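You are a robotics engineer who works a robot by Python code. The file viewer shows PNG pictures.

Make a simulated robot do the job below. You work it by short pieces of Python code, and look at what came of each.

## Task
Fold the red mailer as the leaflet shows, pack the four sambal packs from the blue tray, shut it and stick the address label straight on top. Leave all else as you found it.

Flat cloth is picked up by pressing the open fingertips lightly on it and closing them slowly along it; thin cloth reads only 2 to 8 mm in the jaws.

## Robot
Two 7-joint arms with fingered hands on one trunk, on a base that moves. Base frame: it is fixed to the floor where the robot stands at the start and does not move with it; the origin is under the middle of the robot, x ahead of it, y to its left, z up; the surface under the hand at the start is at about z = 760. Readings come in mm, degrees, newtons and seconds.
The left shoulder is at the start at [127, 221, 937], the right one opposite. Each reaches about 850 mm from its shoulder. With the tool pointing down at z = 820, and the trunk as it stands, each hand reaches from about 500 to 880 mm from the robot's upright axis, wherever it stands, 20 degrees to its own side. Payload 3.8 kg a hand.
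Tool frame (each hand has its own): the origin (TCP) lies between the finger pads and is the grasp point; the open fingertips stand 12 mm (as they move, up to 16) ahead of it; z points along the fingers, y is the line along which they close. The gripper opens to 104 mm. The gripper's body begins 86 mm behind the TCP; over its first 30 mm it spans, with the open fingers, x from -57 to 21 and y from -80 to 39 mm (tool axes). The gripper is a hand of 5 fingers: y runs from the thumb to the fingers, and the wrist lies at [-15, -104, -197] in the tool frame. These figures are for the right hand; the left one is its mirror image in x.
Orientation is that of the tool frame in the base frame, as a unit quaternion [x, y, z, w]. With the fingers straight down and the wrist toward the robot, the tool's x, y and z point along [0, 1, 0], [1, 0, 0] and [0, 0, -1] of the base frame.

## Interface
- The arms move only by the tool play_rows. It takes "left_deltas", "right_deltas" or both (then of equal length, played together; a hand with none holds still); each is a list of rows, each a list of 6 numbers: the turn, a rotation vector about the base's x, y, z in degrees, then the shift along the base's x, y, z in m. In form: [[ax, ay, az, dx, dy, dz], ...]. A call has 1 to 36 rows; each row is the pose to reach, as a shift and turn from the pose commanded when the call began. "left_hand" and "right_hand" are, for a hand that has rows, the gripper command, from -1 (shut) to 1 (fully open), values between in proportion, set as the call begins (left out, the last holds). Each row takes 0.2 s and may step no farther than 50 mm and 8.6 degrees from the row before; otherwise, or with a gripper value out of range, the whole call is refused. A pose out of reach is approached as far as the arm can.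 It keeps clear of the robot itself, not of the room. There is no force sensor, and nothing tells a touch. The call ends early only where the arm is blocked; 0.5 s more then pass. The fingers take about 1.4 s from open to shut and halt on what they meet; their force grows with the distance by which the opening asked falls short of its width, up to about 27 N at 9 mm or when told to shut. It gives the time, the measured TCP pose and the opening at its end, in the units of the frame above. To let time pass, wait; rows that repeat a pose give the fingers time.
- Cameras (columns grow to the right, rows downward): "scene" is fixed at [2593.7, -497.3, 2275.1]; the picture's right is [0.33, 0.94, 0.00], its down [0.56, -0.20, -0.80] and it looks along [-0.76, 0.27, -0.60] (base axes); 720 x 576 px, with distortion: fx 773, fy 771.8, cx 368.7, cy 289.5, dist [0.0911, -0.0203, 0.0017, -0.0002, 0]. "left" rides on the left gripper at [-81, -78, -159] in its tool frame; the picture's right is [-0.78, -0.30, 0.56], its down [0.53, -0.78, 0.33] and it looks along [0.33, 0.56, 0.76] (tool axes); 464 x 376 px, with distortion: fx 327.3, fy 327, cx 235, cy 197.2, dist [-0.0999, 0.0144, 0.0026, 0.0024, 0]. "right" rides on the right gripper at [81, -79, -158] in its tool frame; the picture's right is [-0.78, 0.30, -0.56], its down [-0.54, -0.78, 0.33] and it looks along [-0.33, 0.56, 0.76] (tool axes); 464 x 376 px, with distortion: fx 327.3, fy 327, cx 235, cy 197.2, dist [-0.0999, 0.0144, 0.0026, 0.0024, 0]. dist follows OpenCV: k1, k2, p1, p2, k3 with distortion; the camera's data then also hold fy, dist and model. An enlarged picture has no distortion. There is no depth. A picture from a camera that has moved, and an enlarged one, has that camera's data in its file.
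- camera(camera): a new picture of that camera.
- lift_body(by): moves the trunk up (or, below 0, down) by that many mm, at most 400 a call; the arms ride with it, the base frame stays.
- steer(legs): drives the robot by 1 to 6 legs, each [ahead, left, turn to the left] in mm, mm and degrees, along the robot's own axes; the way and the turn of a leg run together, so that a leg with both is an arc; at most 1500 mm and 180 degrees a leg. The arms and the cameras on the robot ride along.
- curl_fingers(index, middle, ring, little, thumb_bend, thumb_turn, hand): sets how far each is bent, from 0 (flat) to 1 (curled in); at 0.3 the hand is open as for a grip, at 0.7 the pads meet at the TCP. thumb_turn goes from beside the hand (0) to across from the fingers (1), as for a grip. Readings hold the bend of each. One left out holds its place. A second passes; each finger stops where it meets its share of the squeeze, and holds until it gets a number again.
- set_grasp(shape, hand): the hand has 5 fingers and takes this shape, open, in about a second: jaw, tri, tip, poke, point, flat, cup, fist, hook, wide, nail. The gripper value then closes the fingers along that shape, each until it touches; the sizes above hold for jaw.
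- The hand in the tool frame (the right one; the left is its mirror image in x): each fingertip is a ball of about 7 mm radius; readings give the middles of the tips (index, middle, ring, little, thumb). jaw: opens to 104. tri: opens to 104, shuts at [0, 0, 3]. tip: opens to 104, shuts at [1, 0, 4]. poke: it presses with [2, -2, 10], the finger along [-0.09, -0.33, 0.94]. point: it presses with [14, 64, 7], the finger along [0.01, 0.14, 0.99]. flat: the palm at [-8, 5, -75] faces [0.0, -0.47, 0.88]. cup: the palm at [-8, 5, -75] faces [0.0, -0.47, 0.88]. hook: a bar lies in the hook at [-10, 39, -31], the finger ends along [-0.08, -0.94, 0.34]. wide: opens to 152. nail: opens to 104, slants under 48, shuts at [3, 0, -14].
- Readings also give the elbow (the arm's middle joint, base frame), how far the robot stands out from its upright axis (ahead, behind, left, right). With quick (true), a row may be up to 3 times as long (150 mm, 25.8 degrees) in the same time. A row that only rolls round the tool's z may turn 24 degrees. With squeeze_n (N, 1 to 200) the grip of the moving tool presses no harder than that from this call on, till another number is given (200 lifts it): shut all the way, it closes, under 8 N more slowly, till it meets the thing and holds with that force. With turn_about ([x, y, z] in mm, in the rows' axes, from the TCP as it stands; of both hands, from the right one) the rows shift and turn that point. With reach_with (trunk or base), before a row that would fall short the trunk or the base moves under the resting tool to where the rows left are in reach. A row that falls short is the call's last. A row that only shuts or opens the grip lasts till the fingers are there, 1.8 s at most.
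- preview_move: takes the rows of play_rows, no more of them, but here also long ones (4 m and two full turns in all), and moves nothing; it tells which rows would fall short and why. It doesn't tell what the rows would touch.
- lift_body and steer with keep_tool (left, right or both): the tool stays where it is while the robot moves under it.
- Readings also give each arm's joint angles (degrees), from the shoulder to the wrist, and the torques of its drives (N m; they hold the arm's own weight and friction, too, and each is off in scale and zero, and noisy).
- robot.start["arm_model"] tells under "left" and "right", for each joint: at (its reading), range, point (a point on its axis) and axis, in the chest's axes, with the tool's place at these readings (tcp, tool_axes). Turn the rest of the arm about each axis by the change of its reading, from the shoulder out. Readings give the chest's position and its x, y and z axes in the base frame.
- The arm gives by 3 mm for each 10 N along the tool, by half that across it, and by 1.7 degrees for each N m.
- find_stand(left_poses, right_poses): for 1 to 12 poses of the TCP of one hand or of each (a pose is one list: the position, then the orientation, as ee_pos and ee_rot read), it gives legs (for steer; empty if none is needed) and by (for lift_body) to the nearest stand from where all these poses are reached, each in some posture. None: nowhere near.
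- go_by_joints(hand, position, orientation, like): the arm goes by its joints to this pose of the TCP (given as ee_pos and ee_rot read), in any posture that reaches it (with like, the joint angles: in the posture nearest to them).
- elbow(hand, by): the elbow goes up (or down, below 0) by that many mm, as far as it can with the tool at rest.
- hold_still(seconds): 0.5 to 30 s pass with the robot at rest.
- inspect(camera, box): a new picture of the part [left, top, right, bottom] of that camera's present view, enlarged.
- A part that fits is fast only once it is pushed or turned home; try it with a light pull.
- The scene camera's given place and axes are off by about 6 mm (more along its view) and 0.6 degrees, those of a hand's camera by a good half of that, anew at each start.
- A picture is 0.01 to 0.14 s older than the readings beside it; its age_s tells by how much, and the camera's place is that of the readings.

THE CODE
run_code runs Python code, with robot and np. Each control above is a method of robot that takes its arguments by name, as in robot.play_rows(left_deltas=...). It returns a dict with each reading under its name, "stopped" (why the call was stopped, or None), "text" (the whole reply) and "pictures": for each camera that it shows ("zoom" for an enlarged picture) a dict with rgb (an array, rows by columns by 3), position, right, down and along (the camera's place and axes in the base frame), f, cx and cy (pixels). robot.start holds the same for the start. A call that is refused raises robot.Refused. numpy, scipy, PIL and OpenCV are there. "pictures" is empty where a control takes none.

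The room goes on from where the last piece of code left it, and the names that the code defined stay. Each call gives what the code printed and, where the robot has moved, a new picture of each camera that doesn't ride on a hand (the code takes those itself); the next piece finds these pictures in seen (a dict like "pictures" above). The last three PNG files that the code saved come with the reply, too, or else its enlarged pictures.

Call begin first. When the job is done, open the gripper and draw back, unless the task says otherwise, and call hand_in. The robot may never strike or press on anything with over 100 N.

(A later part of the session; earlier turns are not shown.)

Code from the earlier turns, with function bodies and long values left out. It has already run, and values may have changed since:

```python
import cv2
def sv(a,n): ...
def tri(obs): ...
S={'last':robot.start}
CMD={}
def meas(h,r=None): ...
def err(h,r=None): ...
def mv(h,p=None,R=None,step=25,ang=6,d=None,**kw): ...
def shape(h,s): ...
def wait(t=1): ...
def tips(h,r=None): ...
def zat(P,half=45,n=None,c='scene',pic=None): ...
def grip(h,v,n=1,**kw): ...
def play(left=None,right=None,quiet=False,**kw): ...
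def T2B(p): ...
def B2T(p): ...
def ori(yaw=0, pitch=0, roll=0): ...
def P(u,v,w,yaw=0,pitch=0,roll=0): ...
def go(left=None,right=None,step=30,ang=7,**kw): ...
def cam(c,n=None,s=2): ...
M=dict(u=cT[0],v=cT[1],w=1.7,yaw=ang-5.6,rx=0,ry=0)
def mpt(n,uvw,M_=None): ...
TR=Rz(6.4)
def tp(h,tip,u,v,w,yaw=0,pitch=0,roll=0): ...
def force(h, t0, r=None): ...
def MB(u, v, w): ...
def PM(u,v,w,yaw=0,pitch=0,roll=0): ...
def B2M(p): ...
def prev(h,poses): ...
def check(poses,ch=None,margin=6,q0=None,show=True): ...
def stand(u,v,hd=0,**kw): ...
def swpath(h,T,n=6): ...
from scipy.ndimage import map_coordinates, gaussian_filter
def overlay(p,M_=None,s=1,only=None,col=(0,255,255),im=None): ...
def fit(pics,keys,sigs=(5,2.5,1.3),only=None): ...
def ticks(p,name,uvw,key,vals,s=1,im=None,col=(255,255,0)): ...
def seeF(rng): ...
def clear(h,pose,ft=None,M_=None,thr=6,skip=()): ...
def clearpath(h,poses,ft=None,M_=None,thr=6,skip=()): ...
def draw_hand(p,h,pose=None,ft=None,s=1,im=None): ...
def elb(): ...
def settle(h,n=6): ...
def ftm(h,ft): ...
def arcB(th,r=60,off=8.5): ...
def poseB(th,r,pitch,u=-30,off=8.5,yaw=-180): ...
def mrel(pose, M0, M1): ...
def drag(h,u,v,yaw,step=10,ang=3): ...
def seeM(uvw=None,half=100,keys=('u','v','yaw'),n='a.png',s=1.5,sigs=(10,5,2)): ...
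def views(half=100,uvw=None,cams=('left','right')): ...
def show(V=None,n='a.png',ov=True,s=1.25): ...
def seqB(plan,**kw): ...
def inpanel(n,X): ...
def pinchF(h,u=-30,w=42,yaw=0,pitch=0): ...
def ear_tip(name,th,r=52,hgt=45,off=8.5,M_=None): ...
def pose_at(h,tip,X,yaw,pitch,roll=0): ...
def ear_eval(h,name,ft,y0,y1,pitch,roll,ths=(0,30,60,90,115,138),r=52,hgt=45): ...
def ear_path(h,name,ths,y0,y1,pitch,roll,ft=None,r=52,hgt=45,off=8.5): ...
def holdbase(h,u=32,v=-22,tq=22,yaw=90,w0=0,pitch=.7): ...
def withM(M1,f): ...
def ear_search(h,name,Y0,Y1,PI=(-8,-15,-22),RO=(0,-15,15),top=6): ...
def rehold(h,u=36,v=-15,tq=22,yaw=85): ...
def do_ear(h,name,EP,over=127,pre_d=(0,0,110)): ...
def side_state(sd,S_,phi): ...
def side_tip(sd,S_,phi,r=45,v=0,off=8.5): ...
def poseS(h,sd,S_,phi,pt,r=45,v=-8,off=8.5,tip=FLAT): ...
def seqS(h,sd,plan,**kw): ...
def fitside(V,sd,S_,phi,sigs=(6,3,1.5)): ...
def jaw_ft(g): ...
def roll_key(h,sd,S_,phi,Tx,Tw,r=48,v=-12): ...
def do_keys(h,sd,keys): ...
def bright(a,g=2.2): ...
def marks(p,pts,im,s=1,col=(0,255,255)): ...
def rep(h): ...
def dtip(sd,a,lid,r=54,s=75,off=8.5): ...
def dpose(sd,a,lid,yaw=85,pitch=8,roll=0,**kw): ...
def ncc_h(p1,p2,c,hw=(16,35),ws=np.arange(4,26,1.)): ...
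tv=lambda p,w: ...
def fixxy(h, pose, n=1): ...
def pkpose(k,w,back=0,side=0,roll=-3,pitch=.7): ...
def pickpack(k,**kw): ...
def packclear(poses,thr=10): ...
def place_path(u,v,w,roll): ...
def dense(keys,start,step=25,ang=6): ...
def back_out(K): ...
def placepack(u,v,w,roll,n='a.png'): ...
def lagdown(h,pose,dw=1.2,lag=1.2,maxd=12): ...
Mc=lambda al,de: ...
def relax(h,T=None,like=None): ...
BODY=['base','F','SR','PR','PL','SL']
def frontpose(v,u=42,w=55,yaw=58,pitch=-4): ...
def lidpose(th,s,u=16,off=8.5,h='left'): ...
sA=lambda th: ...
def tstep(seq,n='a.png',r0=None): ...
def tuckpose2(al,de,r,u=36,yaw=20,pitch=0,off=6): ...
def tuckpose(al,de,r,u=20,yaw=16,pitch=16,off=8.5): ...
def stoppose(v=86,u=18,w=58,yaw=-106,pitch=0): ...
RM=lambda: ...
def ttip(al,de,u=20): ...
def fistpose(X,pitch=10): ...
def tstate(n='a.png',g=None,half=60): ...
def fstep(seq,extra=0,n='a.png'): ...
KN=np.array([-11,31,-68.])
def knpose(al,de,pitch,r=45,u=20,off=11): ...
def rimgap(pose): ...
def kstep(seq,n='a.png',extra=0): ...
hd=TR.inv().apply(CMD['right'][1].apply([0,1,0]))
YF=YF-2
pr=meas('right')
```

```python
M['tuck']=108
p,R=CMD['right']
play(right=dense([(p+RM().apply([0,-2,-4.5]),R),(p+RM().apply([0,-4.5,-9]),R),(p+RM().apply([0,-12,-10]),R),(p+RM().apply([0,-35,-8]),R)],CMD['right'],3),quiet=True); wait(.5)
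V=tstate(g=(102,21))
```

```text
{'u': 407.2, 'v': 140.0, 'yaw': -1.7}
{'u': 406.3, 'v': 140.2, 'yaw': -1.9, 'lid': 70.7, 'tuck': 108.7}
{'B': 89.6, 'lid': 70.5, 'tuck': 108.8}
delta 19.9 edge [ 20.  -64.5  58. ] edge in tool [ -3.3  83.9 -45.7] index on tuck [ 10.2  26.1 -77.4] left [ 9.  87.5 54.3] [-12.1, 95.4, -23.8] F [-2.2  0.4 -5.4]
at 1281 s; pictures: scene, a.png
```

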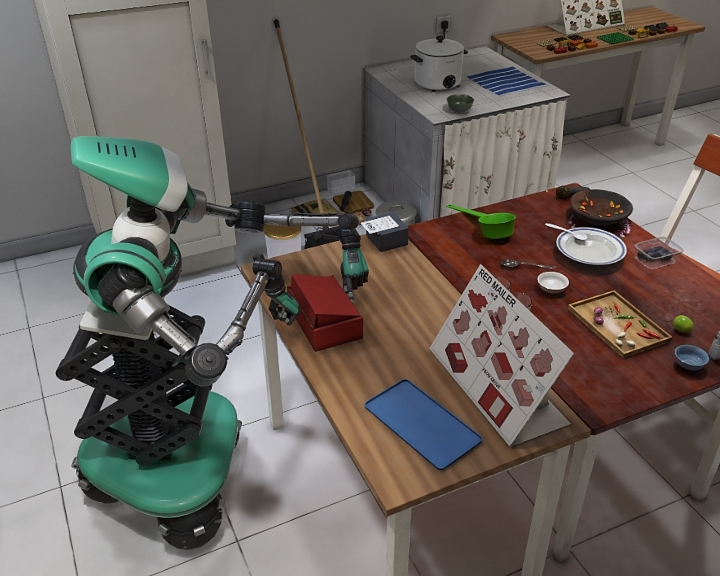

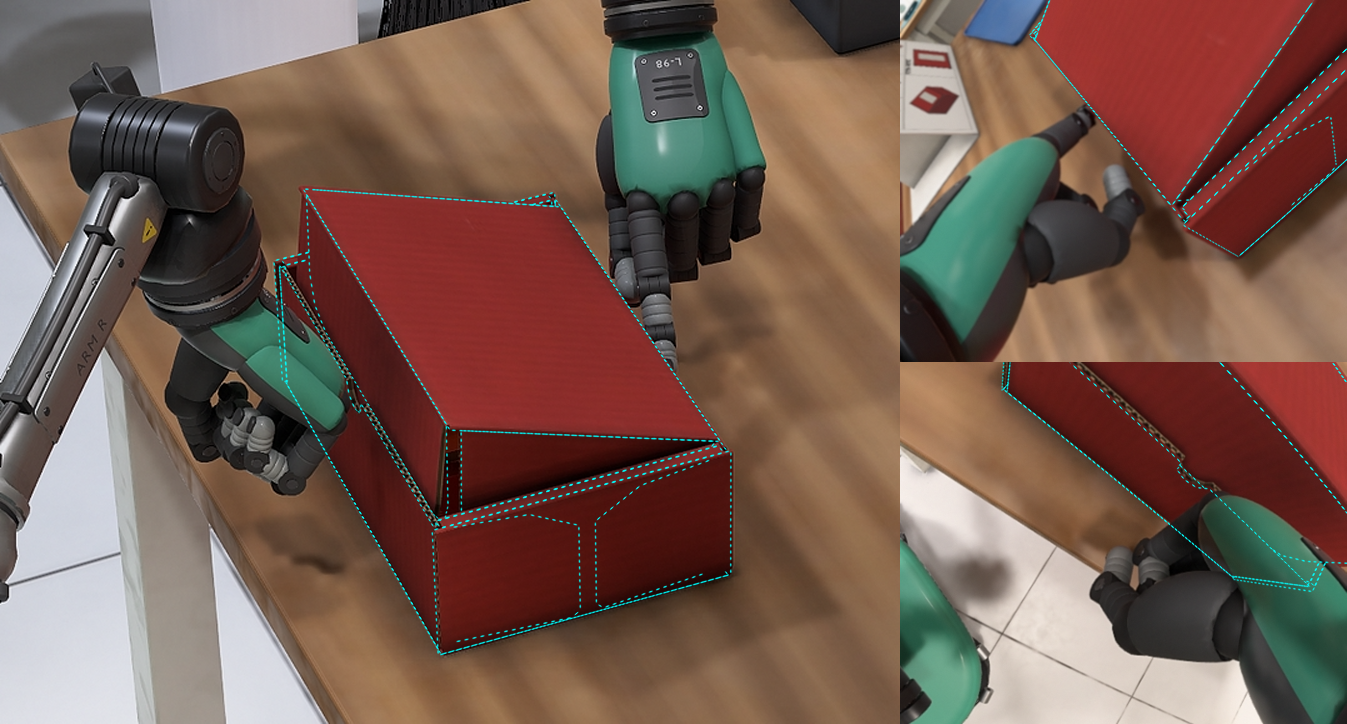

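```python
go(right=PM(20,-150,150,0,-15),step=20,quiet=True)
z=zat(T2B(MB(90,-65,95)),20); pr=cam('right')
im=cv2.resize(bright(z['rgb'],1.6),None,fx=1.2,fy=1.2,interpolation=cv2.INTER_CUBIC)
im=ticks(z,'tuck',[102.5,353,0],'tuck',[90,95,100,105,110],s=1.2,im=im); im=ticks(z,'tuck',[102.5,303,0],'tuck',[0],s=1.2,im=im)
zr=zat(T2B(MB(-50,-72,80)),70,c='right',pic=pr)
sv(im,'a.png'); sv(np.hstack([bright(pr['rgb'],1.5),overlay(zr,{**M,'tuck':102},im=bright(zr['rgb'],1.5))]),'b.png')
```

```text
Traceback (most recent call last):
  File "code175", line 6, in <module>
    sv(im,'a.png'); sv(np.hstack([bright(pr['rgb'],1.5),overlay(zr,{**M,'tuck':102},im=bright(zr['rgb'],1.5))]),'b.png')
                       ~~~~~~~~~^^^^^^^^^^^^^^^^^^^^^^^^^^^^^^^^^^^^^^^^^^^^^^^^^^^^^^^^^^^^^^^^^^^^^^^^^^^^^^^
ValueError: all the input array dimensions except for the concatenation axis must match exactly, but along dimension 0, the array at index 0 has size 376 and the array at index 1 has size 380
at 1282 s; pictures: scene, a.png
```

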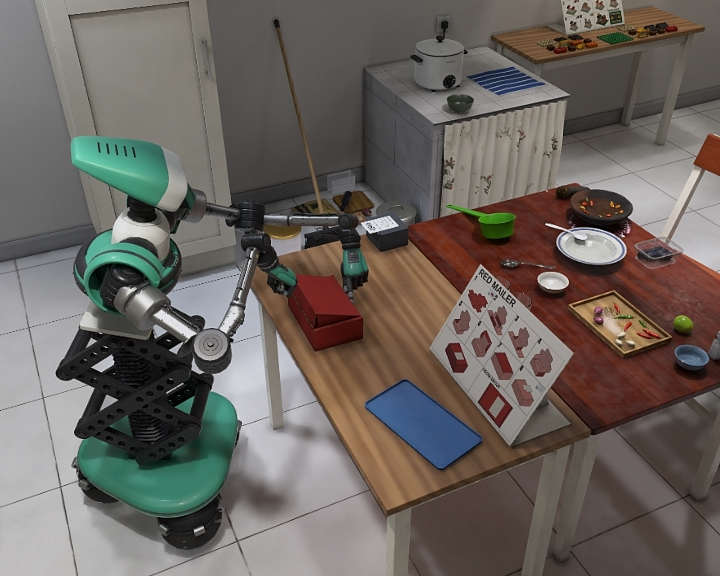

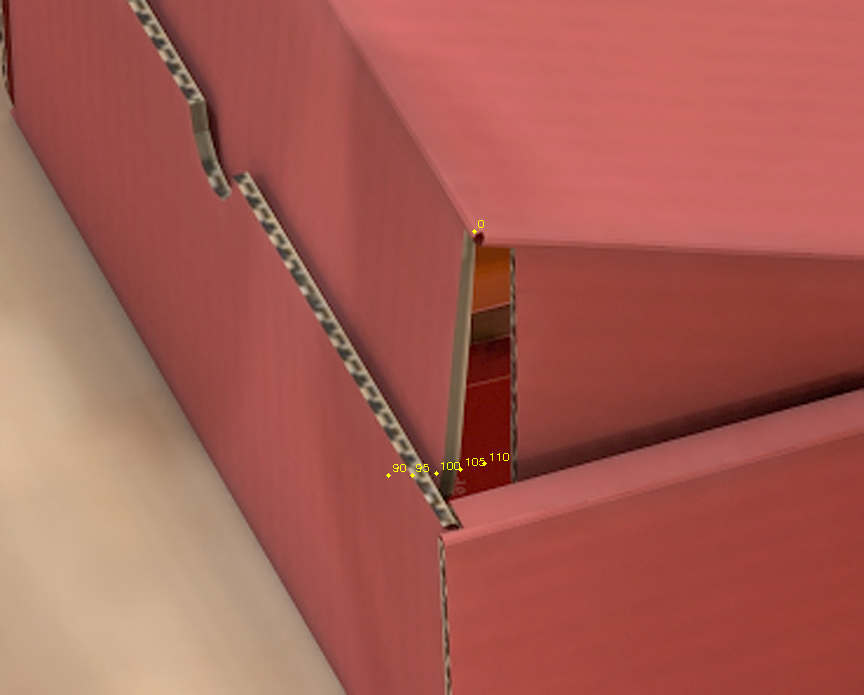

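```python
M['tuck']=103.5
FB=np.array([-5,17,-21.])
def presspose(de,s=120,u=8,off=10,pitch=-5): return pose_at('right',FB,mpt('lid',[u,154+s,-off],Mc(100,de)),0,pitch)
k0=presspose(20,off=40); k1=presspose(20,off=14)
up=(CMD['right'][0]*[1,1,0]+[0,0,k0[0][2]],CMD['right'][1])
print(clearpath('right',dense([up,k0,k1],CMD['right'],10),thr=8),swpath('right',k0))
mv('left',d=RM().apply([0,10,0]),quiet=True)
play(right=dense([up,k0],CMD['right'],20)+dense([k1],k0,8),quiet=True); t0R=np.array(S['last']['right_joint torques'])
play(right=[presspose(de) for de in (20,18,16,14,12.5,11)],quiet=True); print(force('right',t0R),err('right')[0])
V=views(60,uvw=MB(0,-30,80)); M.update(Mc(98,11)); fit(V,['u','v','yaw'],sigs=(3,1.5),only=BODY); fit(V,['lid'],sigs=(3,1.5),only=['lid','DR','DL'])
z=zat(T2B(MB(90,-65,90)),20)
im=cv2.resize(bright(z['rgb'],1.6),None,fx=1.2,fy=1.2,interpolation=cv2.INTER_CUBIC)
im=ticks(z,'tuck',[102.5,333,0],'tuck',[85,95,105],s=1.2,im=im); im=ticks(z,'tuck',[102.5,303,0],'tuck',[0],s=1.2,im=im); sv(im,'b.png'); show(V)
```

```text
{'thumb/lid': 4.5, 'thumb/tuck': 5.4} [356, 368, 380, 391, 403, 415, 427]
[0.4 0.3 1. ] [-0.4 -0.6 -0.8]
{'u': 406.5, 'v': 139.5, 'yaw': -1.7}
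{'lid': 80.3}
at 1287 s; pictures: scene, b.png, a.png
```

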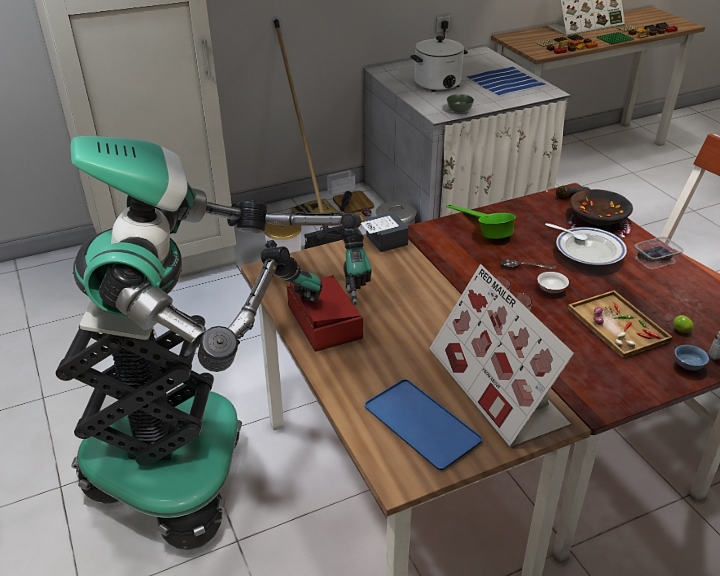

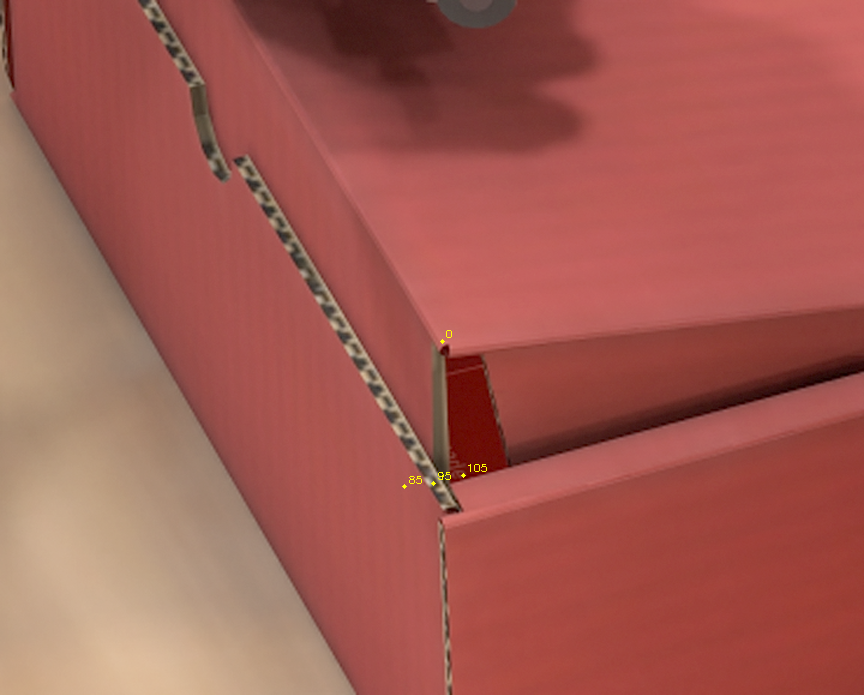

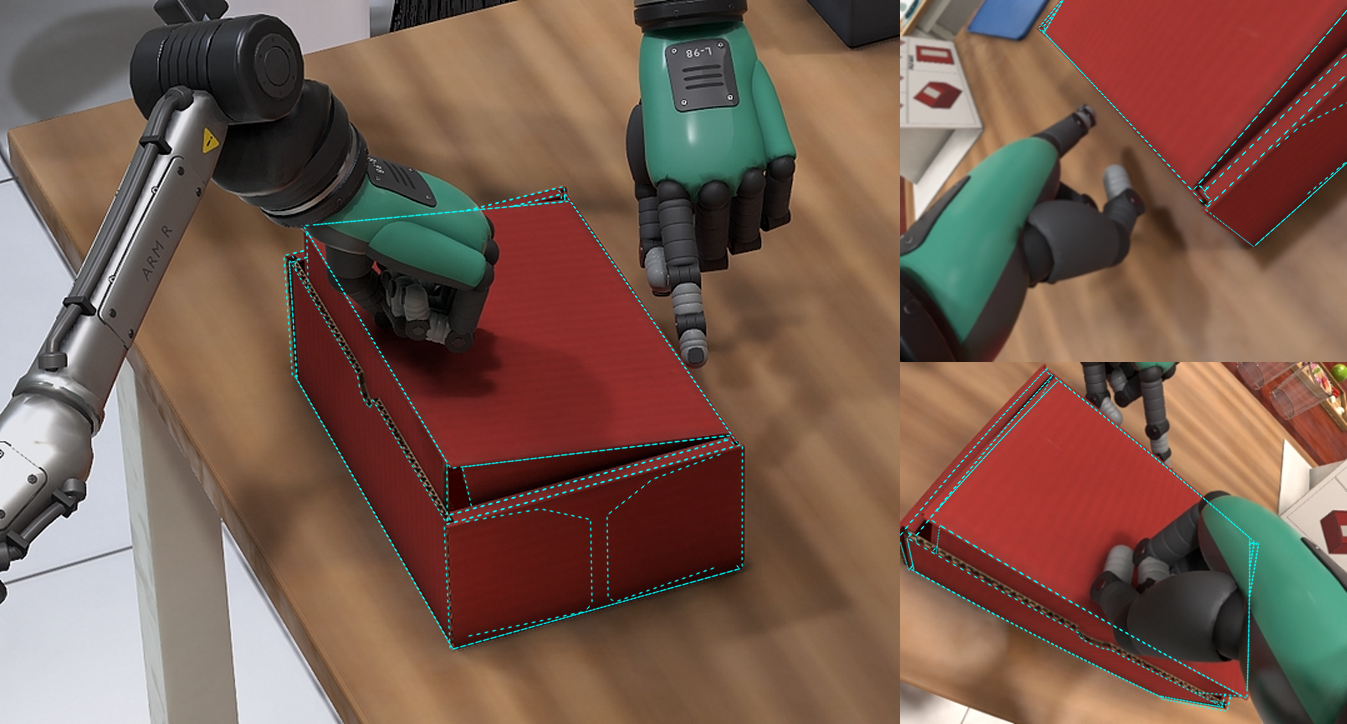

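```python
for des in ((9,7,5),(3.5,2),(1,0),(-1,)):
    play(right=[presspose(de) for de in des],quiet=True); print(des[-1],force('right',t0R),err('right')[0])
wait(4)
V=views(60,uvw=MB(0,-30,80)); M.update(Mc(91,0)); fit(V,['u','v','yaw'],sigs=(3,1.5),only=BODY); fit(V,['lid'],sigs=(2,1.3),only=['lid']); show(V,n='b.png',ov=False)
mv('right',d=[0,0,10],step=3,quiet=True); go(right=PM(60,-150,150,10,-5),step=20,quiet=True); wait(2)
V=views(60,uvw=MB(0,-30,80)); fit(V,['u','v','yaw'],sigs=(3,1.5)); fit(V,['B','lid'],sigs=(2,1.3)); show(V,ov=False)
z=zat(T2B(MB(90,-65,80)),20); sv(cv2.resize(bright(z['rgb'],1.6),None,fx=1.2,fy=1.2,interpolation=cv2.INTER_CUBIC),'c.png')
```

```text
5 [0.2 0.3 1.8] [-0.  -0.4 -0.7]
2 [ 0.2 -0.2  2.5] [ 0.4 -0.8 -0.4]
0 [ 0.5 -0.8  2.5] [-1.6  0.2 -1.2]
-1 [0.1 0.9 0.8] [-0.4 -1.5 -0.8]
{'u': 406.1, 'v': 140.3, 'yaw': -1.8}
{'lid': 92.8}
{'u': 406.8, 'v': 140.3, 'yaw': -1.9}
{'B': 89.8, 'lid': 92.0}
at 1299 s; pictures: scene, b.png, a.png, c.png
```

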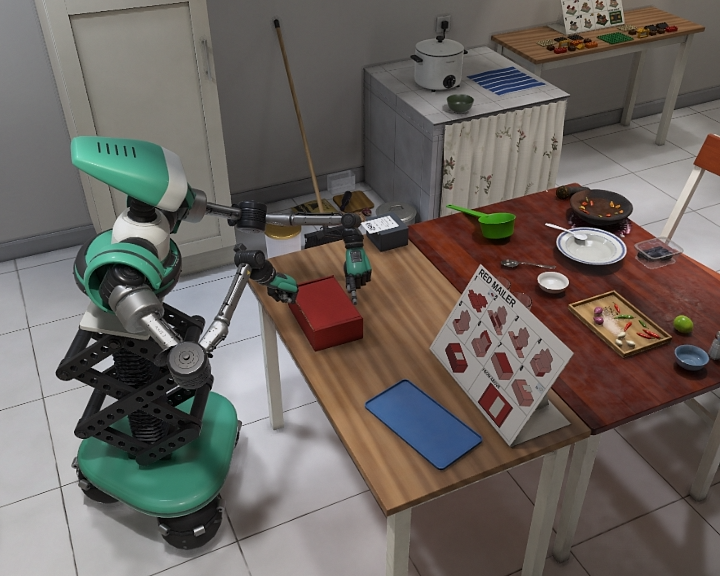

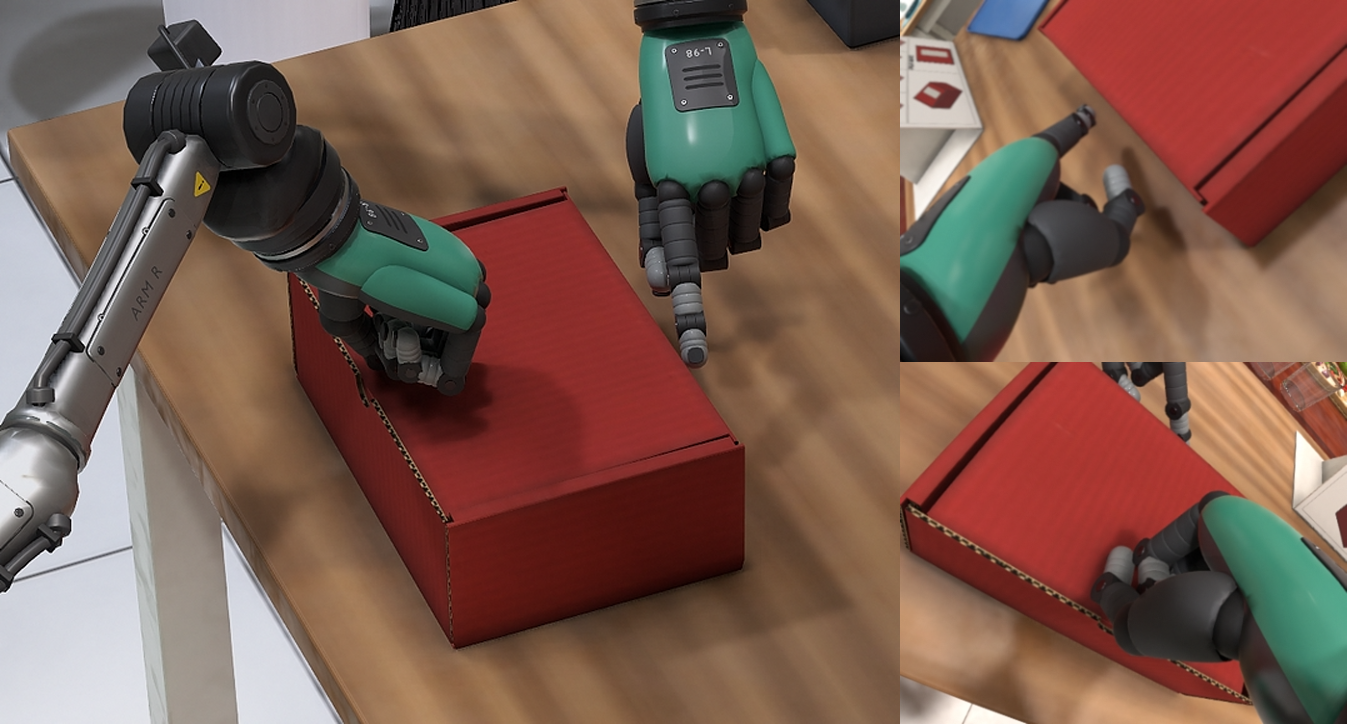

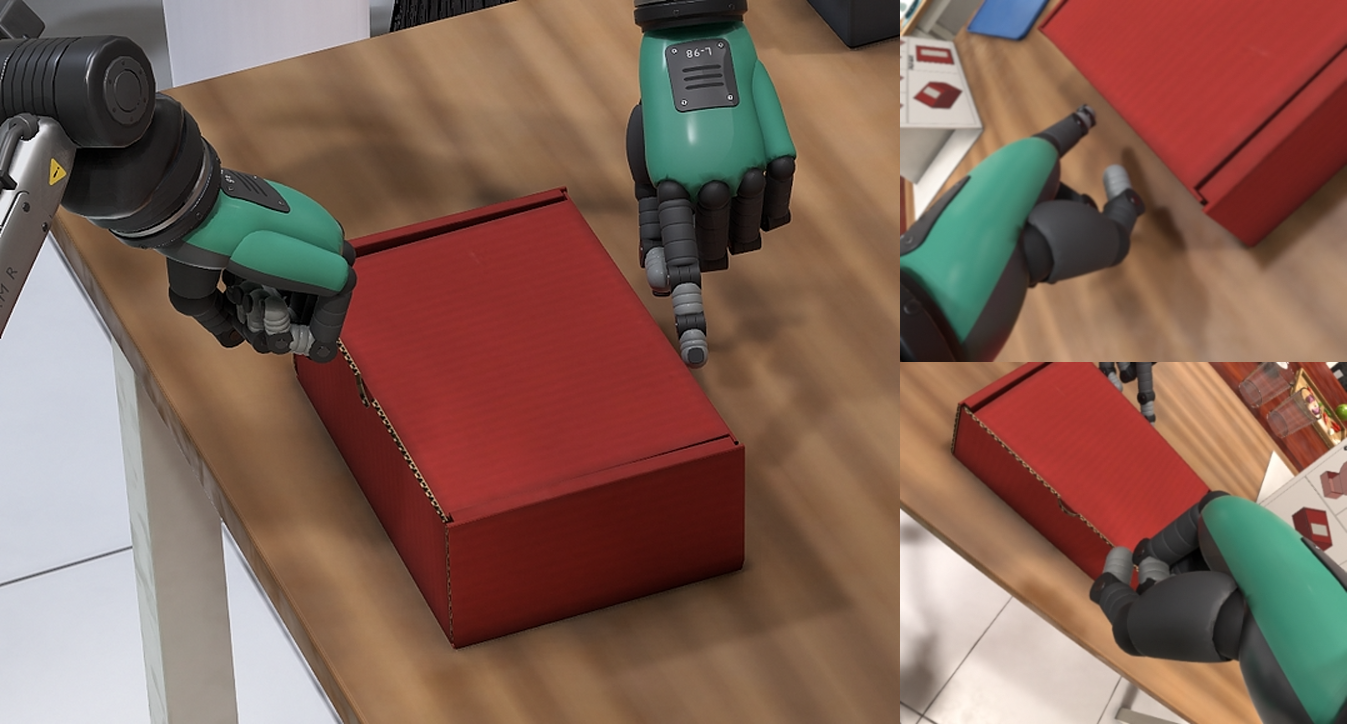

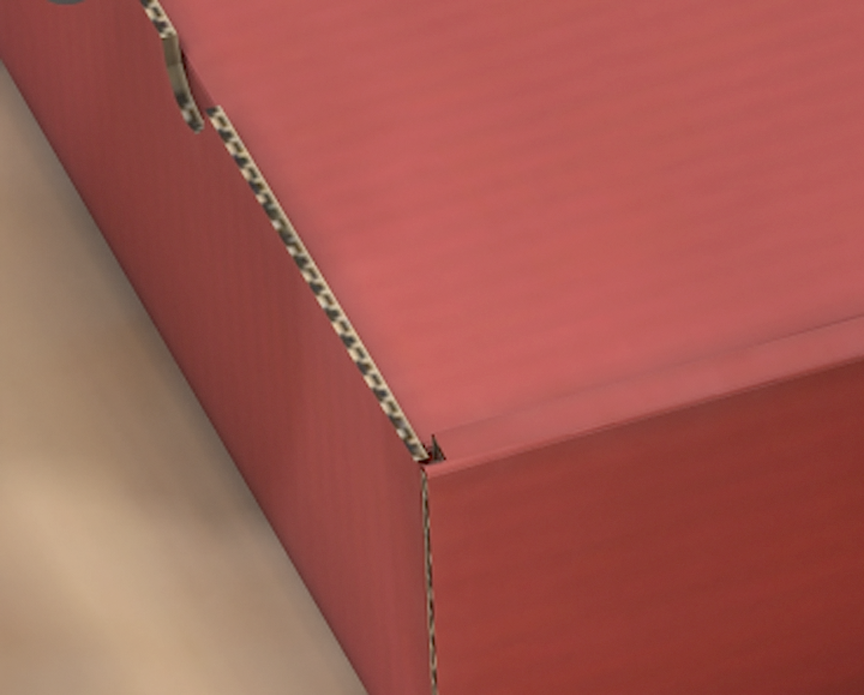

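```python
mv('left',d=RM().apply([-20,15,80]),quiet=True)
go(left=P(90,230,170,-10,10),right=P(560,-60,150,30,0),step=25)
shape('left','jaw')
z=zat(T2B([68,500,60]),24); sv(cv2.resize(z['rgb'],None,fx=1.4,fy=1.4,interpolation=cv2.INTER_CUBIC),'a.png'); zD=z
pL1=cam('left','b.png'); elb()
```

```text
left [462.6  39.7 929.5] err [ 0.1  0.8 -0.5] [ 0.1  0.1 -0.2] q [ 26. 103. -16. 130.  55. -56.  68.]
right [ 961.9 -197.2  909.9] err [ 0.1 -0.3 -0.1] [-0.1 -0.1 -0. ] q [ 59.  73. -40. 126.  91. -67.  -9.]
elbows [-224.8  -81.5  392.5] [ 713.8 -454.   275.2]
at 1305 s; pictures: scene, a.png, b.png
```

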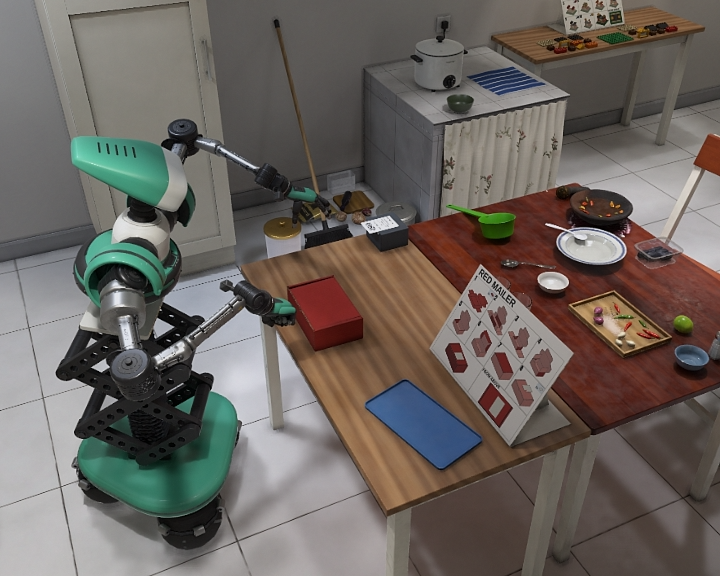

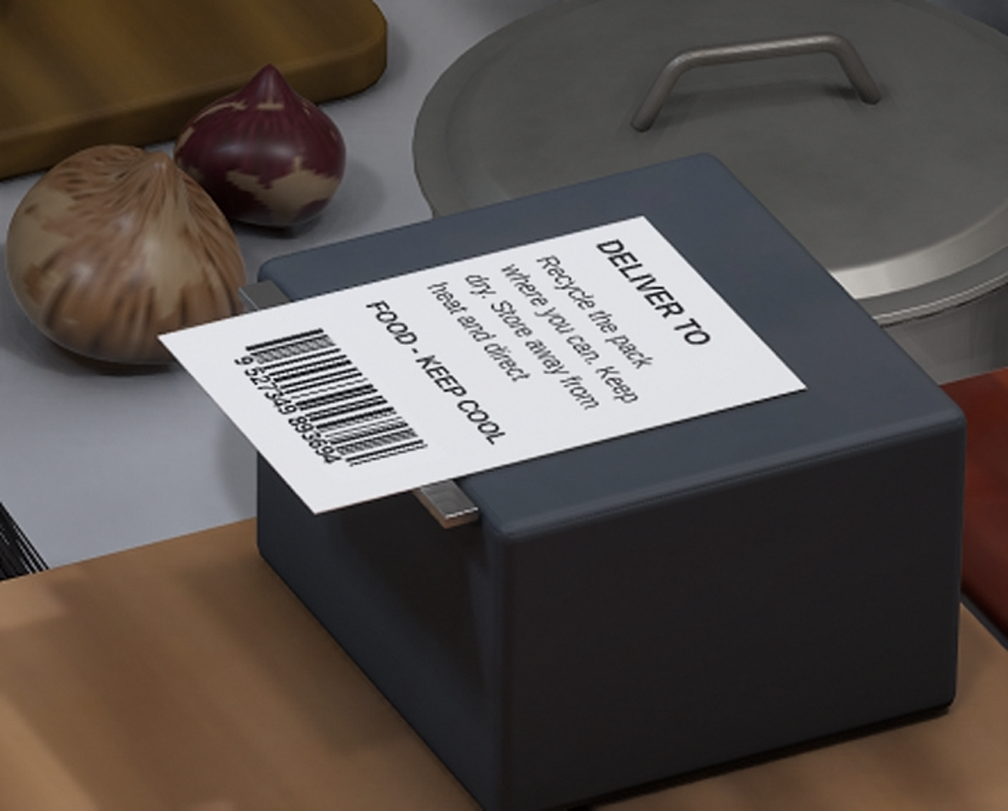

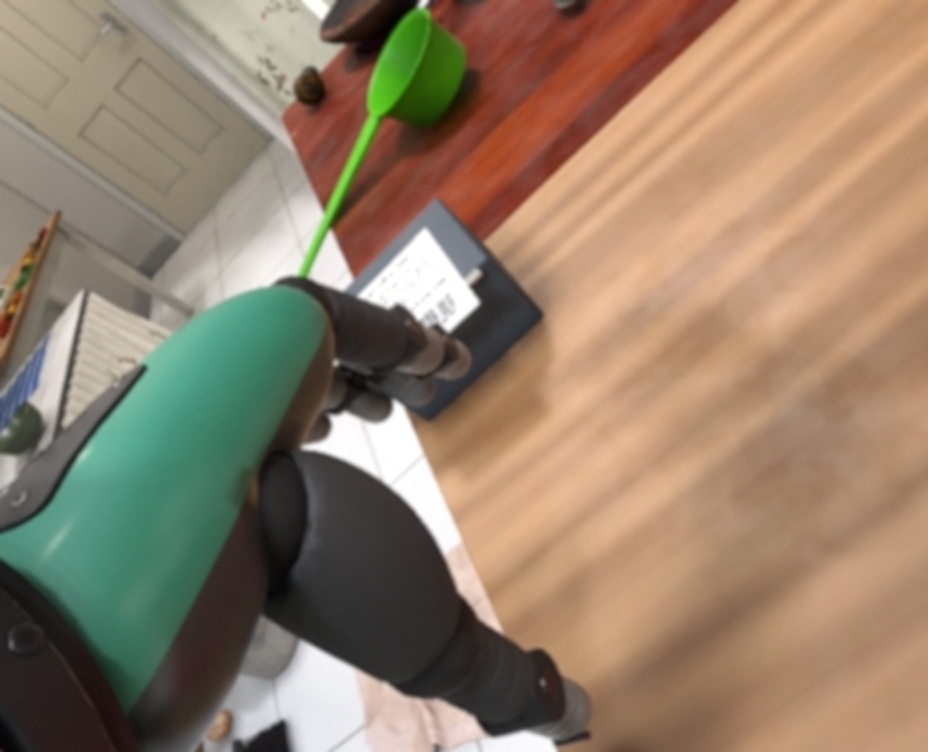

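```python
go(right=P(640,-20,170,45,0),quiet=True)
stand(300,-290,0); elb()
relax('left',P(-10,300,200,-20,10),[50,25,-10,100,20,-80,10])
relax('right',P(650,150,190,50,0),[45,35,-20,110,60,-95,-10])
go(left=P(-30,400,170,-25,10)); pL1=cam('left'); 
X0=T2B([68,490,70]); zL1=zat(X0,60,c='left',pic=pL1)
go(left=P(20,380,110,15,25)); pL2=cam('left'); zL2=zat(X0,70,c='left',pic=pL2)
zD=zat(T2B([68,500,60]),24)
sv(np.hstack([cv2.resize(a['rgb'],(696,564)) for a in (zL1,zL2)]),'a.png'); elb()
```

```text
base None [728.0, -447.9, 96.9] [584.0, 333.0, 580.0, 545.0]
stand [ 299.6 -283.3] 0.5
elbows [-207.1 -205.9  392.3] [768.9 -68.9 258.8]
ik [ 46.  35.   3. 106.  49. -92.  -7.] 0.0 [-90. -60. 147.]
None [ 54.  63. -23. 106.  70. -69.   6.] [ -9.9 299.5 200.5]
elbows [-180.1 -104.1  240.2] [766.5 -68.6 262.3]
ik [ 20.  58.  23. 115.  90. -98. -28.] 0.0 [ 772. -165.  187.]
None [ 13.  64.  25. 115.  95. -91. -28.] [649.6 148.8 188.1]
elbows [-177.2 -107.   241.5] [ 785.9 -184.1  214.4]
left [324.1 195.2 929.7] err [-0.1  0.8 -0.3] [ 0.3 -0.5 -0.1] q [ 68.  46. -30.  74.  69. -68. -17.]
left [374.8 181.1 869. ] err [-1.4  1.  -1. ] [ 0.6 -0.1 -0.1] q [ 45.  42. -31. 104.   7. -66.  52.]
elbows [-106.9  -74.1  150.8] [ 785.9 -184.1  214.4]
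at 1317 s; pictures: scene, a.png
```

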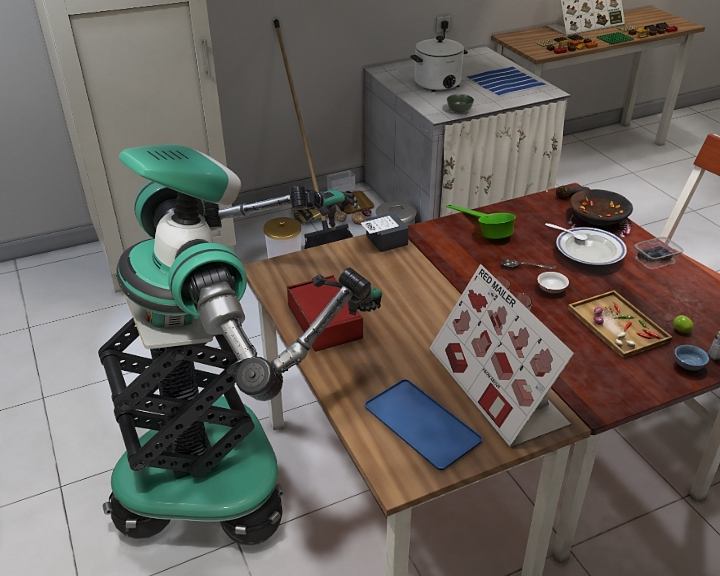

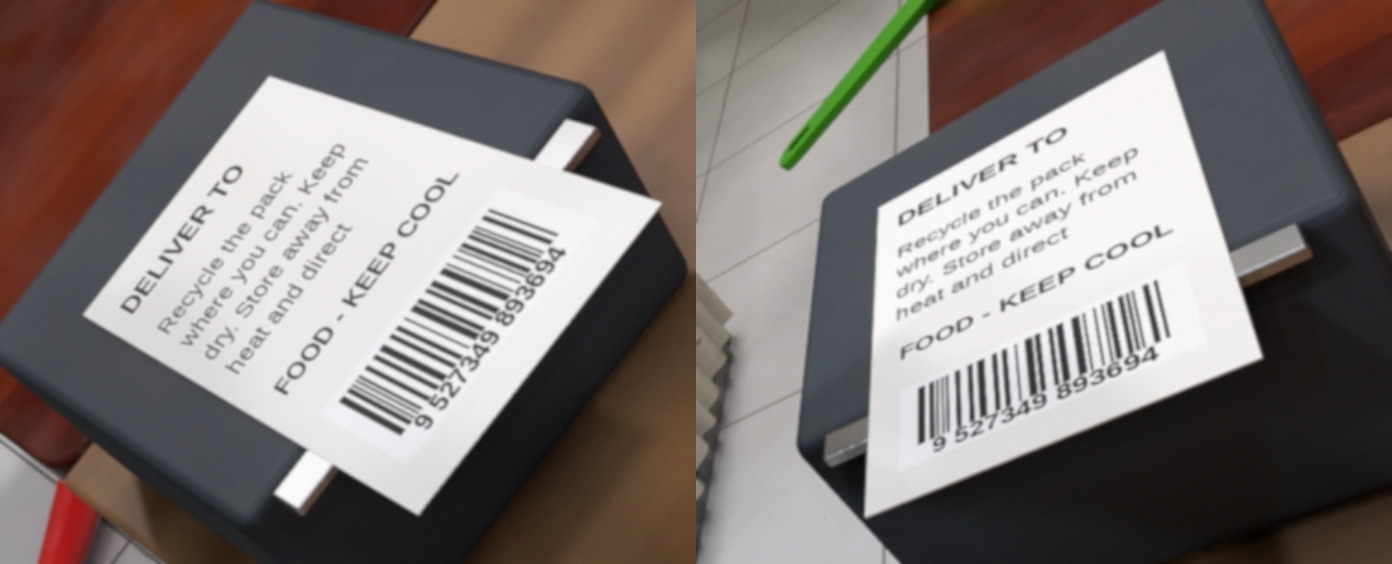

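```python
def refine_quad(p,Q,pol=1,half=5):
    # Q: 4 rough corners (pixels); fit each edge to the strongest bright-inside gradient
    g=gaussian_filter(p['rgb'].astype(float).min(2),0.8); Q=np.array(Q,float); c=Q.mean(0); lines=[]
    for i in range(4):
        a,b=Q[i],Q[(i+1)%4]; d=(b-a)/np.linalg.norm(b-a); nn=np.array([-d[1],d[0]]); nn*=np.sign((a-c)@nn); pts=[]; wts=[]
        for t in np.linspace(.08,.92,30):
            s=np.arange(-half,half+.01,.25); X=a+(b-a)*t+s[:,None]*nn; v=map_coordinates(g,[X[:,1],X[:,0]],order=1); gr=-np.gradient(v); k=int(np.argmax(gr)); pts.append(X[k]); wts.append(gr[k])
        pts=np.array(pts); wts=np.array(wts); pts=pts[wts>0.4*np.percentile(wts,80)]
        vx,vy,x0,y0=cv2.fitLine(pts.astype(np.float32),cv2.DIST_HUBER,0,.01,.01).ravel(); lines.append(np.cross([x0,y0,1],[x0+vx,y0+vy,1]))
    out=[]
    for i in range(4):
        x=np.cross(lines[i-1],lines[i]); out.append(x[:2]/x[2])
    return np.array(out)
def sc_(p,pts,W,H,x0=0): return (np.array(pts,float)-[x0,0])*[p['rgb'].shape[1]/W,p['rgb'].shape[0]/H]
# order: near-left, near-right, far-right, far-left
q1=refine_quad(zL1,sc_(zL1,[(418,515),(662,202),(269,76),(84,314)],696,564))
q2=refine_quad(zL2,sc_(zL2,[(865,516),(1263,357),(1163,51),(879,208)],696,564,696))
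q3=refine_quad(zD,np.array([(160,336),(316,513),(806,388),(643,216)])/1.4)
for obs in ([(zL1,q1),(zL2,q2)],[(zL1,q1),(zL2,q2),(zD,q3)]):
    LC=[]
    for i in range(4):
        X,res=tri([(p,q[i:i+1]) for p,q in obs]); LC.append(X); print(B2T(X),np.round(res,1))
    LC=np.array(LC); Tc=B2T(LC); print('sides',[round(float(np.linalg.norm(LC[i]-LC[(i+1)%4])),1) for i in range(4)],'yaw',np.degrees(np.arctan2(-(Tc[3]+Tc[2]-Tc[0]-Tc[1])[0],(Tc[3]+Tc[2]-Tc[0]-Tc[1])[1])))
    if len(obs)==2: LCh=LC.copy()
for a,b in [((600,130),(1311,248)),((300,508),(828,457))]:
    X,res=tri([(zL1,sc_(zL1,[a],696,564)),(zL2,sc_(zL2,[b],696,564,696))]); print('bar',B2T(X),np.round(res,1))
```

```text
[ 32.  432.9  76.8] [0.5 0.5]
[107.7 432.9  76.8] [0.4 0.4]
[107.3 546.3  76.9] [0.2 0.2]
[ 31.8 546.7  76.7] [0.4 0.4]
sides [75.8, 113.4, 75.6, 113.8] yaw 0.14318150777438712
[ 31.7 435.5  74.2] [1.2 1.3 1. ]
[108.4 435.5  74.2] [1.1 1.  0.7]
[107.9 549.8  74.6] [0.8 1.  0.5]
[ 31.6 549.9  74.4] [0.7 1.2 0.7]
sides [76.6, 114.3, 76.3, 114.4] yaw 0.1362858866707233
bar [119.6 457.1  74.6] [0.6 0.6]
bar [ 21.2 457.5  75.2] [0.7 0.7]
at 1317 s; pictures: none, as the robot has not moved
```

```python
shape('left','tri'); grip('left',-0.5,1,squeeze_n=14); wait(.6); print(S['last']['left_fingertips'])
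def labpose(V_,w=75.7,U=70,pitch=62): return tp('left',[0,0,3.5],U,V_,w,0,pitch)
k0=labpose(370,100); k1=labpose(405)
check({'left':[k0,k1,labpose(448)]},q0=S['last']['left_joint angles'])
print(clearpath('left',dense([k0,k1],CMD['left'],10),thr=25),clear('left',labpose(448),thr=25))
```

```text
[[-8.8, 20.7, 4.3], [8.8, 20.3, 4.4], [24.3, -7.0, -54.9], [36.2, -7.5, -62.5], [0.4, -20.6, 3.0]]
   left [ 18.  29. -18. 105. -61. -22.  87.] e 0.0 sw 427 elb [ -56. -165.   73.]
   left [ 22.  21. -16.  93. -74. -15.  95.] e 0.1 sw 470 elb [ -22. -141.   64.]
   left [ 30.  18. -16.  82. -84. -12. 103.] e 0.1 sw 506 elb [  -3. -102.   71.]
{} {'middle/dispenser': 12.4, 'index/dispenser': 12.7, 'thumb/dispenser': 19.6}
at 1323 s; pictures: scene
```

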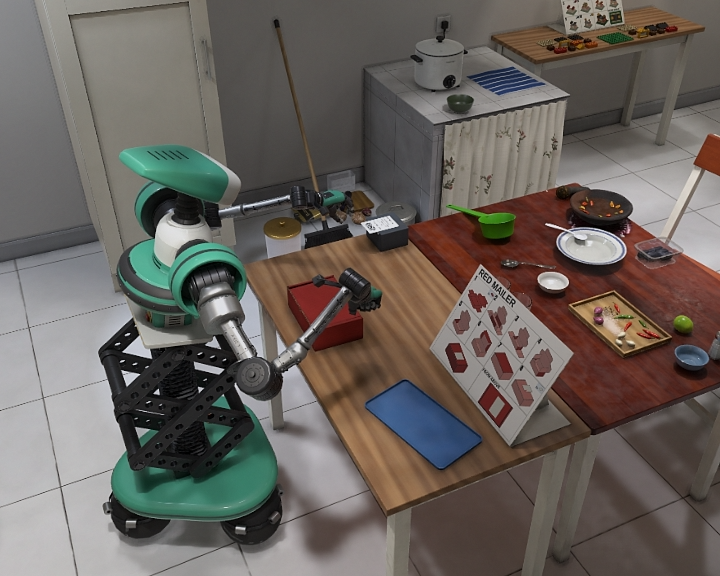

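```python
k0=labpose(360,120); prev('left',dense([k0],CMD['left'],30,7)); go(left=k0,step=25); elb()
go(left=labpose(395,85),step=15); elb()
go(left=labpose(412),step=8); elb(); print(B2T(tips('left'))[[0,1,4]])
p=cam('left'); z=zat(T2B([70,420,70]),32); zl=zat(T2B([70,430,75]),50,c='left',pic=p)
im=marks(zl,[(i,x) for i,x in enumerate(LCh)],cv2.resize(zl['rgb'],None,fx=1.5,fy=1.5),1.5)
sv(np.hstack([im[:560],z['rgb'][:560]]),'a.png')
```

```text
every row is in reach
left [427.8 163.7 879.6] err [-0.6  0.9 -2. ] [ 0.3  0.2 -0.2] q [ 19.  36. -22. 109. -56. -28.  88.]
elbows [ -87.7 -164.3   91.1] [ 785.9 -184.1  214.4]
left [425.1 197.3 846.5] err [ 0.6 -0.2 -0.1] [0.4 0.1 0.1] q [ 23.  28. -21.  97. -70. -22.  97.]
elbows [ -52.4 -143.3   75.5] [ 785.9 -184.1  214.4]
left [421.9 214.7 835.2] err [-0.7  0.3 -2.1] [ 0.4  0.2 -0. ] q [ 25.  26. -21.  91. -76. -20. 102.]
elbows [ -40.2 -129.7   73.2] [ 785.9 -184.1  214.4]
[[ 78.1 422.7  91.5]
 [ 60.5 422.6  91.2]
 [ 68.8 402.4  55.6]]
at 1326 s; pictures: scene, a.png
```

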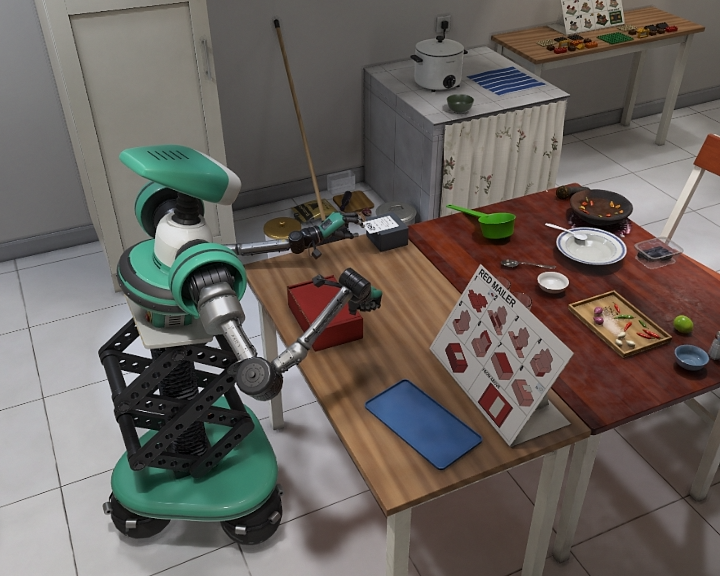

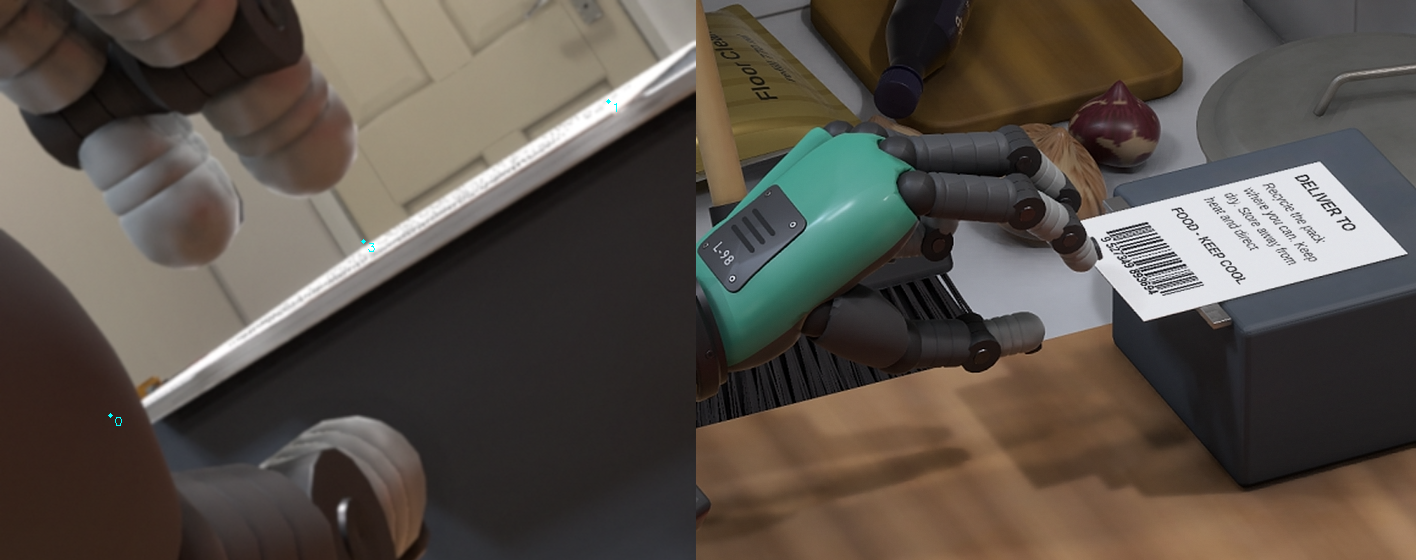

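```python
go(left=labpose(448,77),step=6,quiet=True)
for k in range(2):
    p,R=meas('left'); e=T2B([70,448,75.3])-(p+R.apply([0,0,3.5]))
    if np.linalg.norm(e)>0.7: mv('left',d=e,quiet=True)
p,R=meas('left'); print(B2T(p+R.apply([0,0,3.5])))
grip('left',-0.8,1); wait(.5); print(B2T(tips('left'))[[0,1,4]])
def two(n='a.png',X=None,h1=32,h2=50):
    X=tips('left')[0] if X is None else X
    p=cam('left'); z=zat(X+TR.apply([0,20,0]),h1); zl=zat(X,h2,c='left',pic=p)
    sv(np.hstack([cv2.resize(zl['rgb'],(691,560)),z['rgb'][:560]]),n); return z,zl
two('b.png')
grip('left',-1,1,squeeze_n=14); wait(1); print(S['last']['left_fingertips'],B2T(tips('left'))[[0,1,4]]); z,zl=two()
```

```text
[ 68.5 447.3  74.4]
[[ 76.5 453.5  84.7]
 [ 59.3 453.6  84.1]
 [ 68.8 441.8  61.7]]
[[-9.1, 6.7, 2.9], [8.4, 7.1, 3.7], [24.9, -7.1, -64.0], [35.9, -6.7, -68.4], [-0.8, -5.2, 2.4]] [[ 78.2 449.4  84.3]
 [ 60.7 450.3  84.4]
 [ 69.8 443.6  74. ]]
at 1333 s; pictures: scene, b.png, a.png
```

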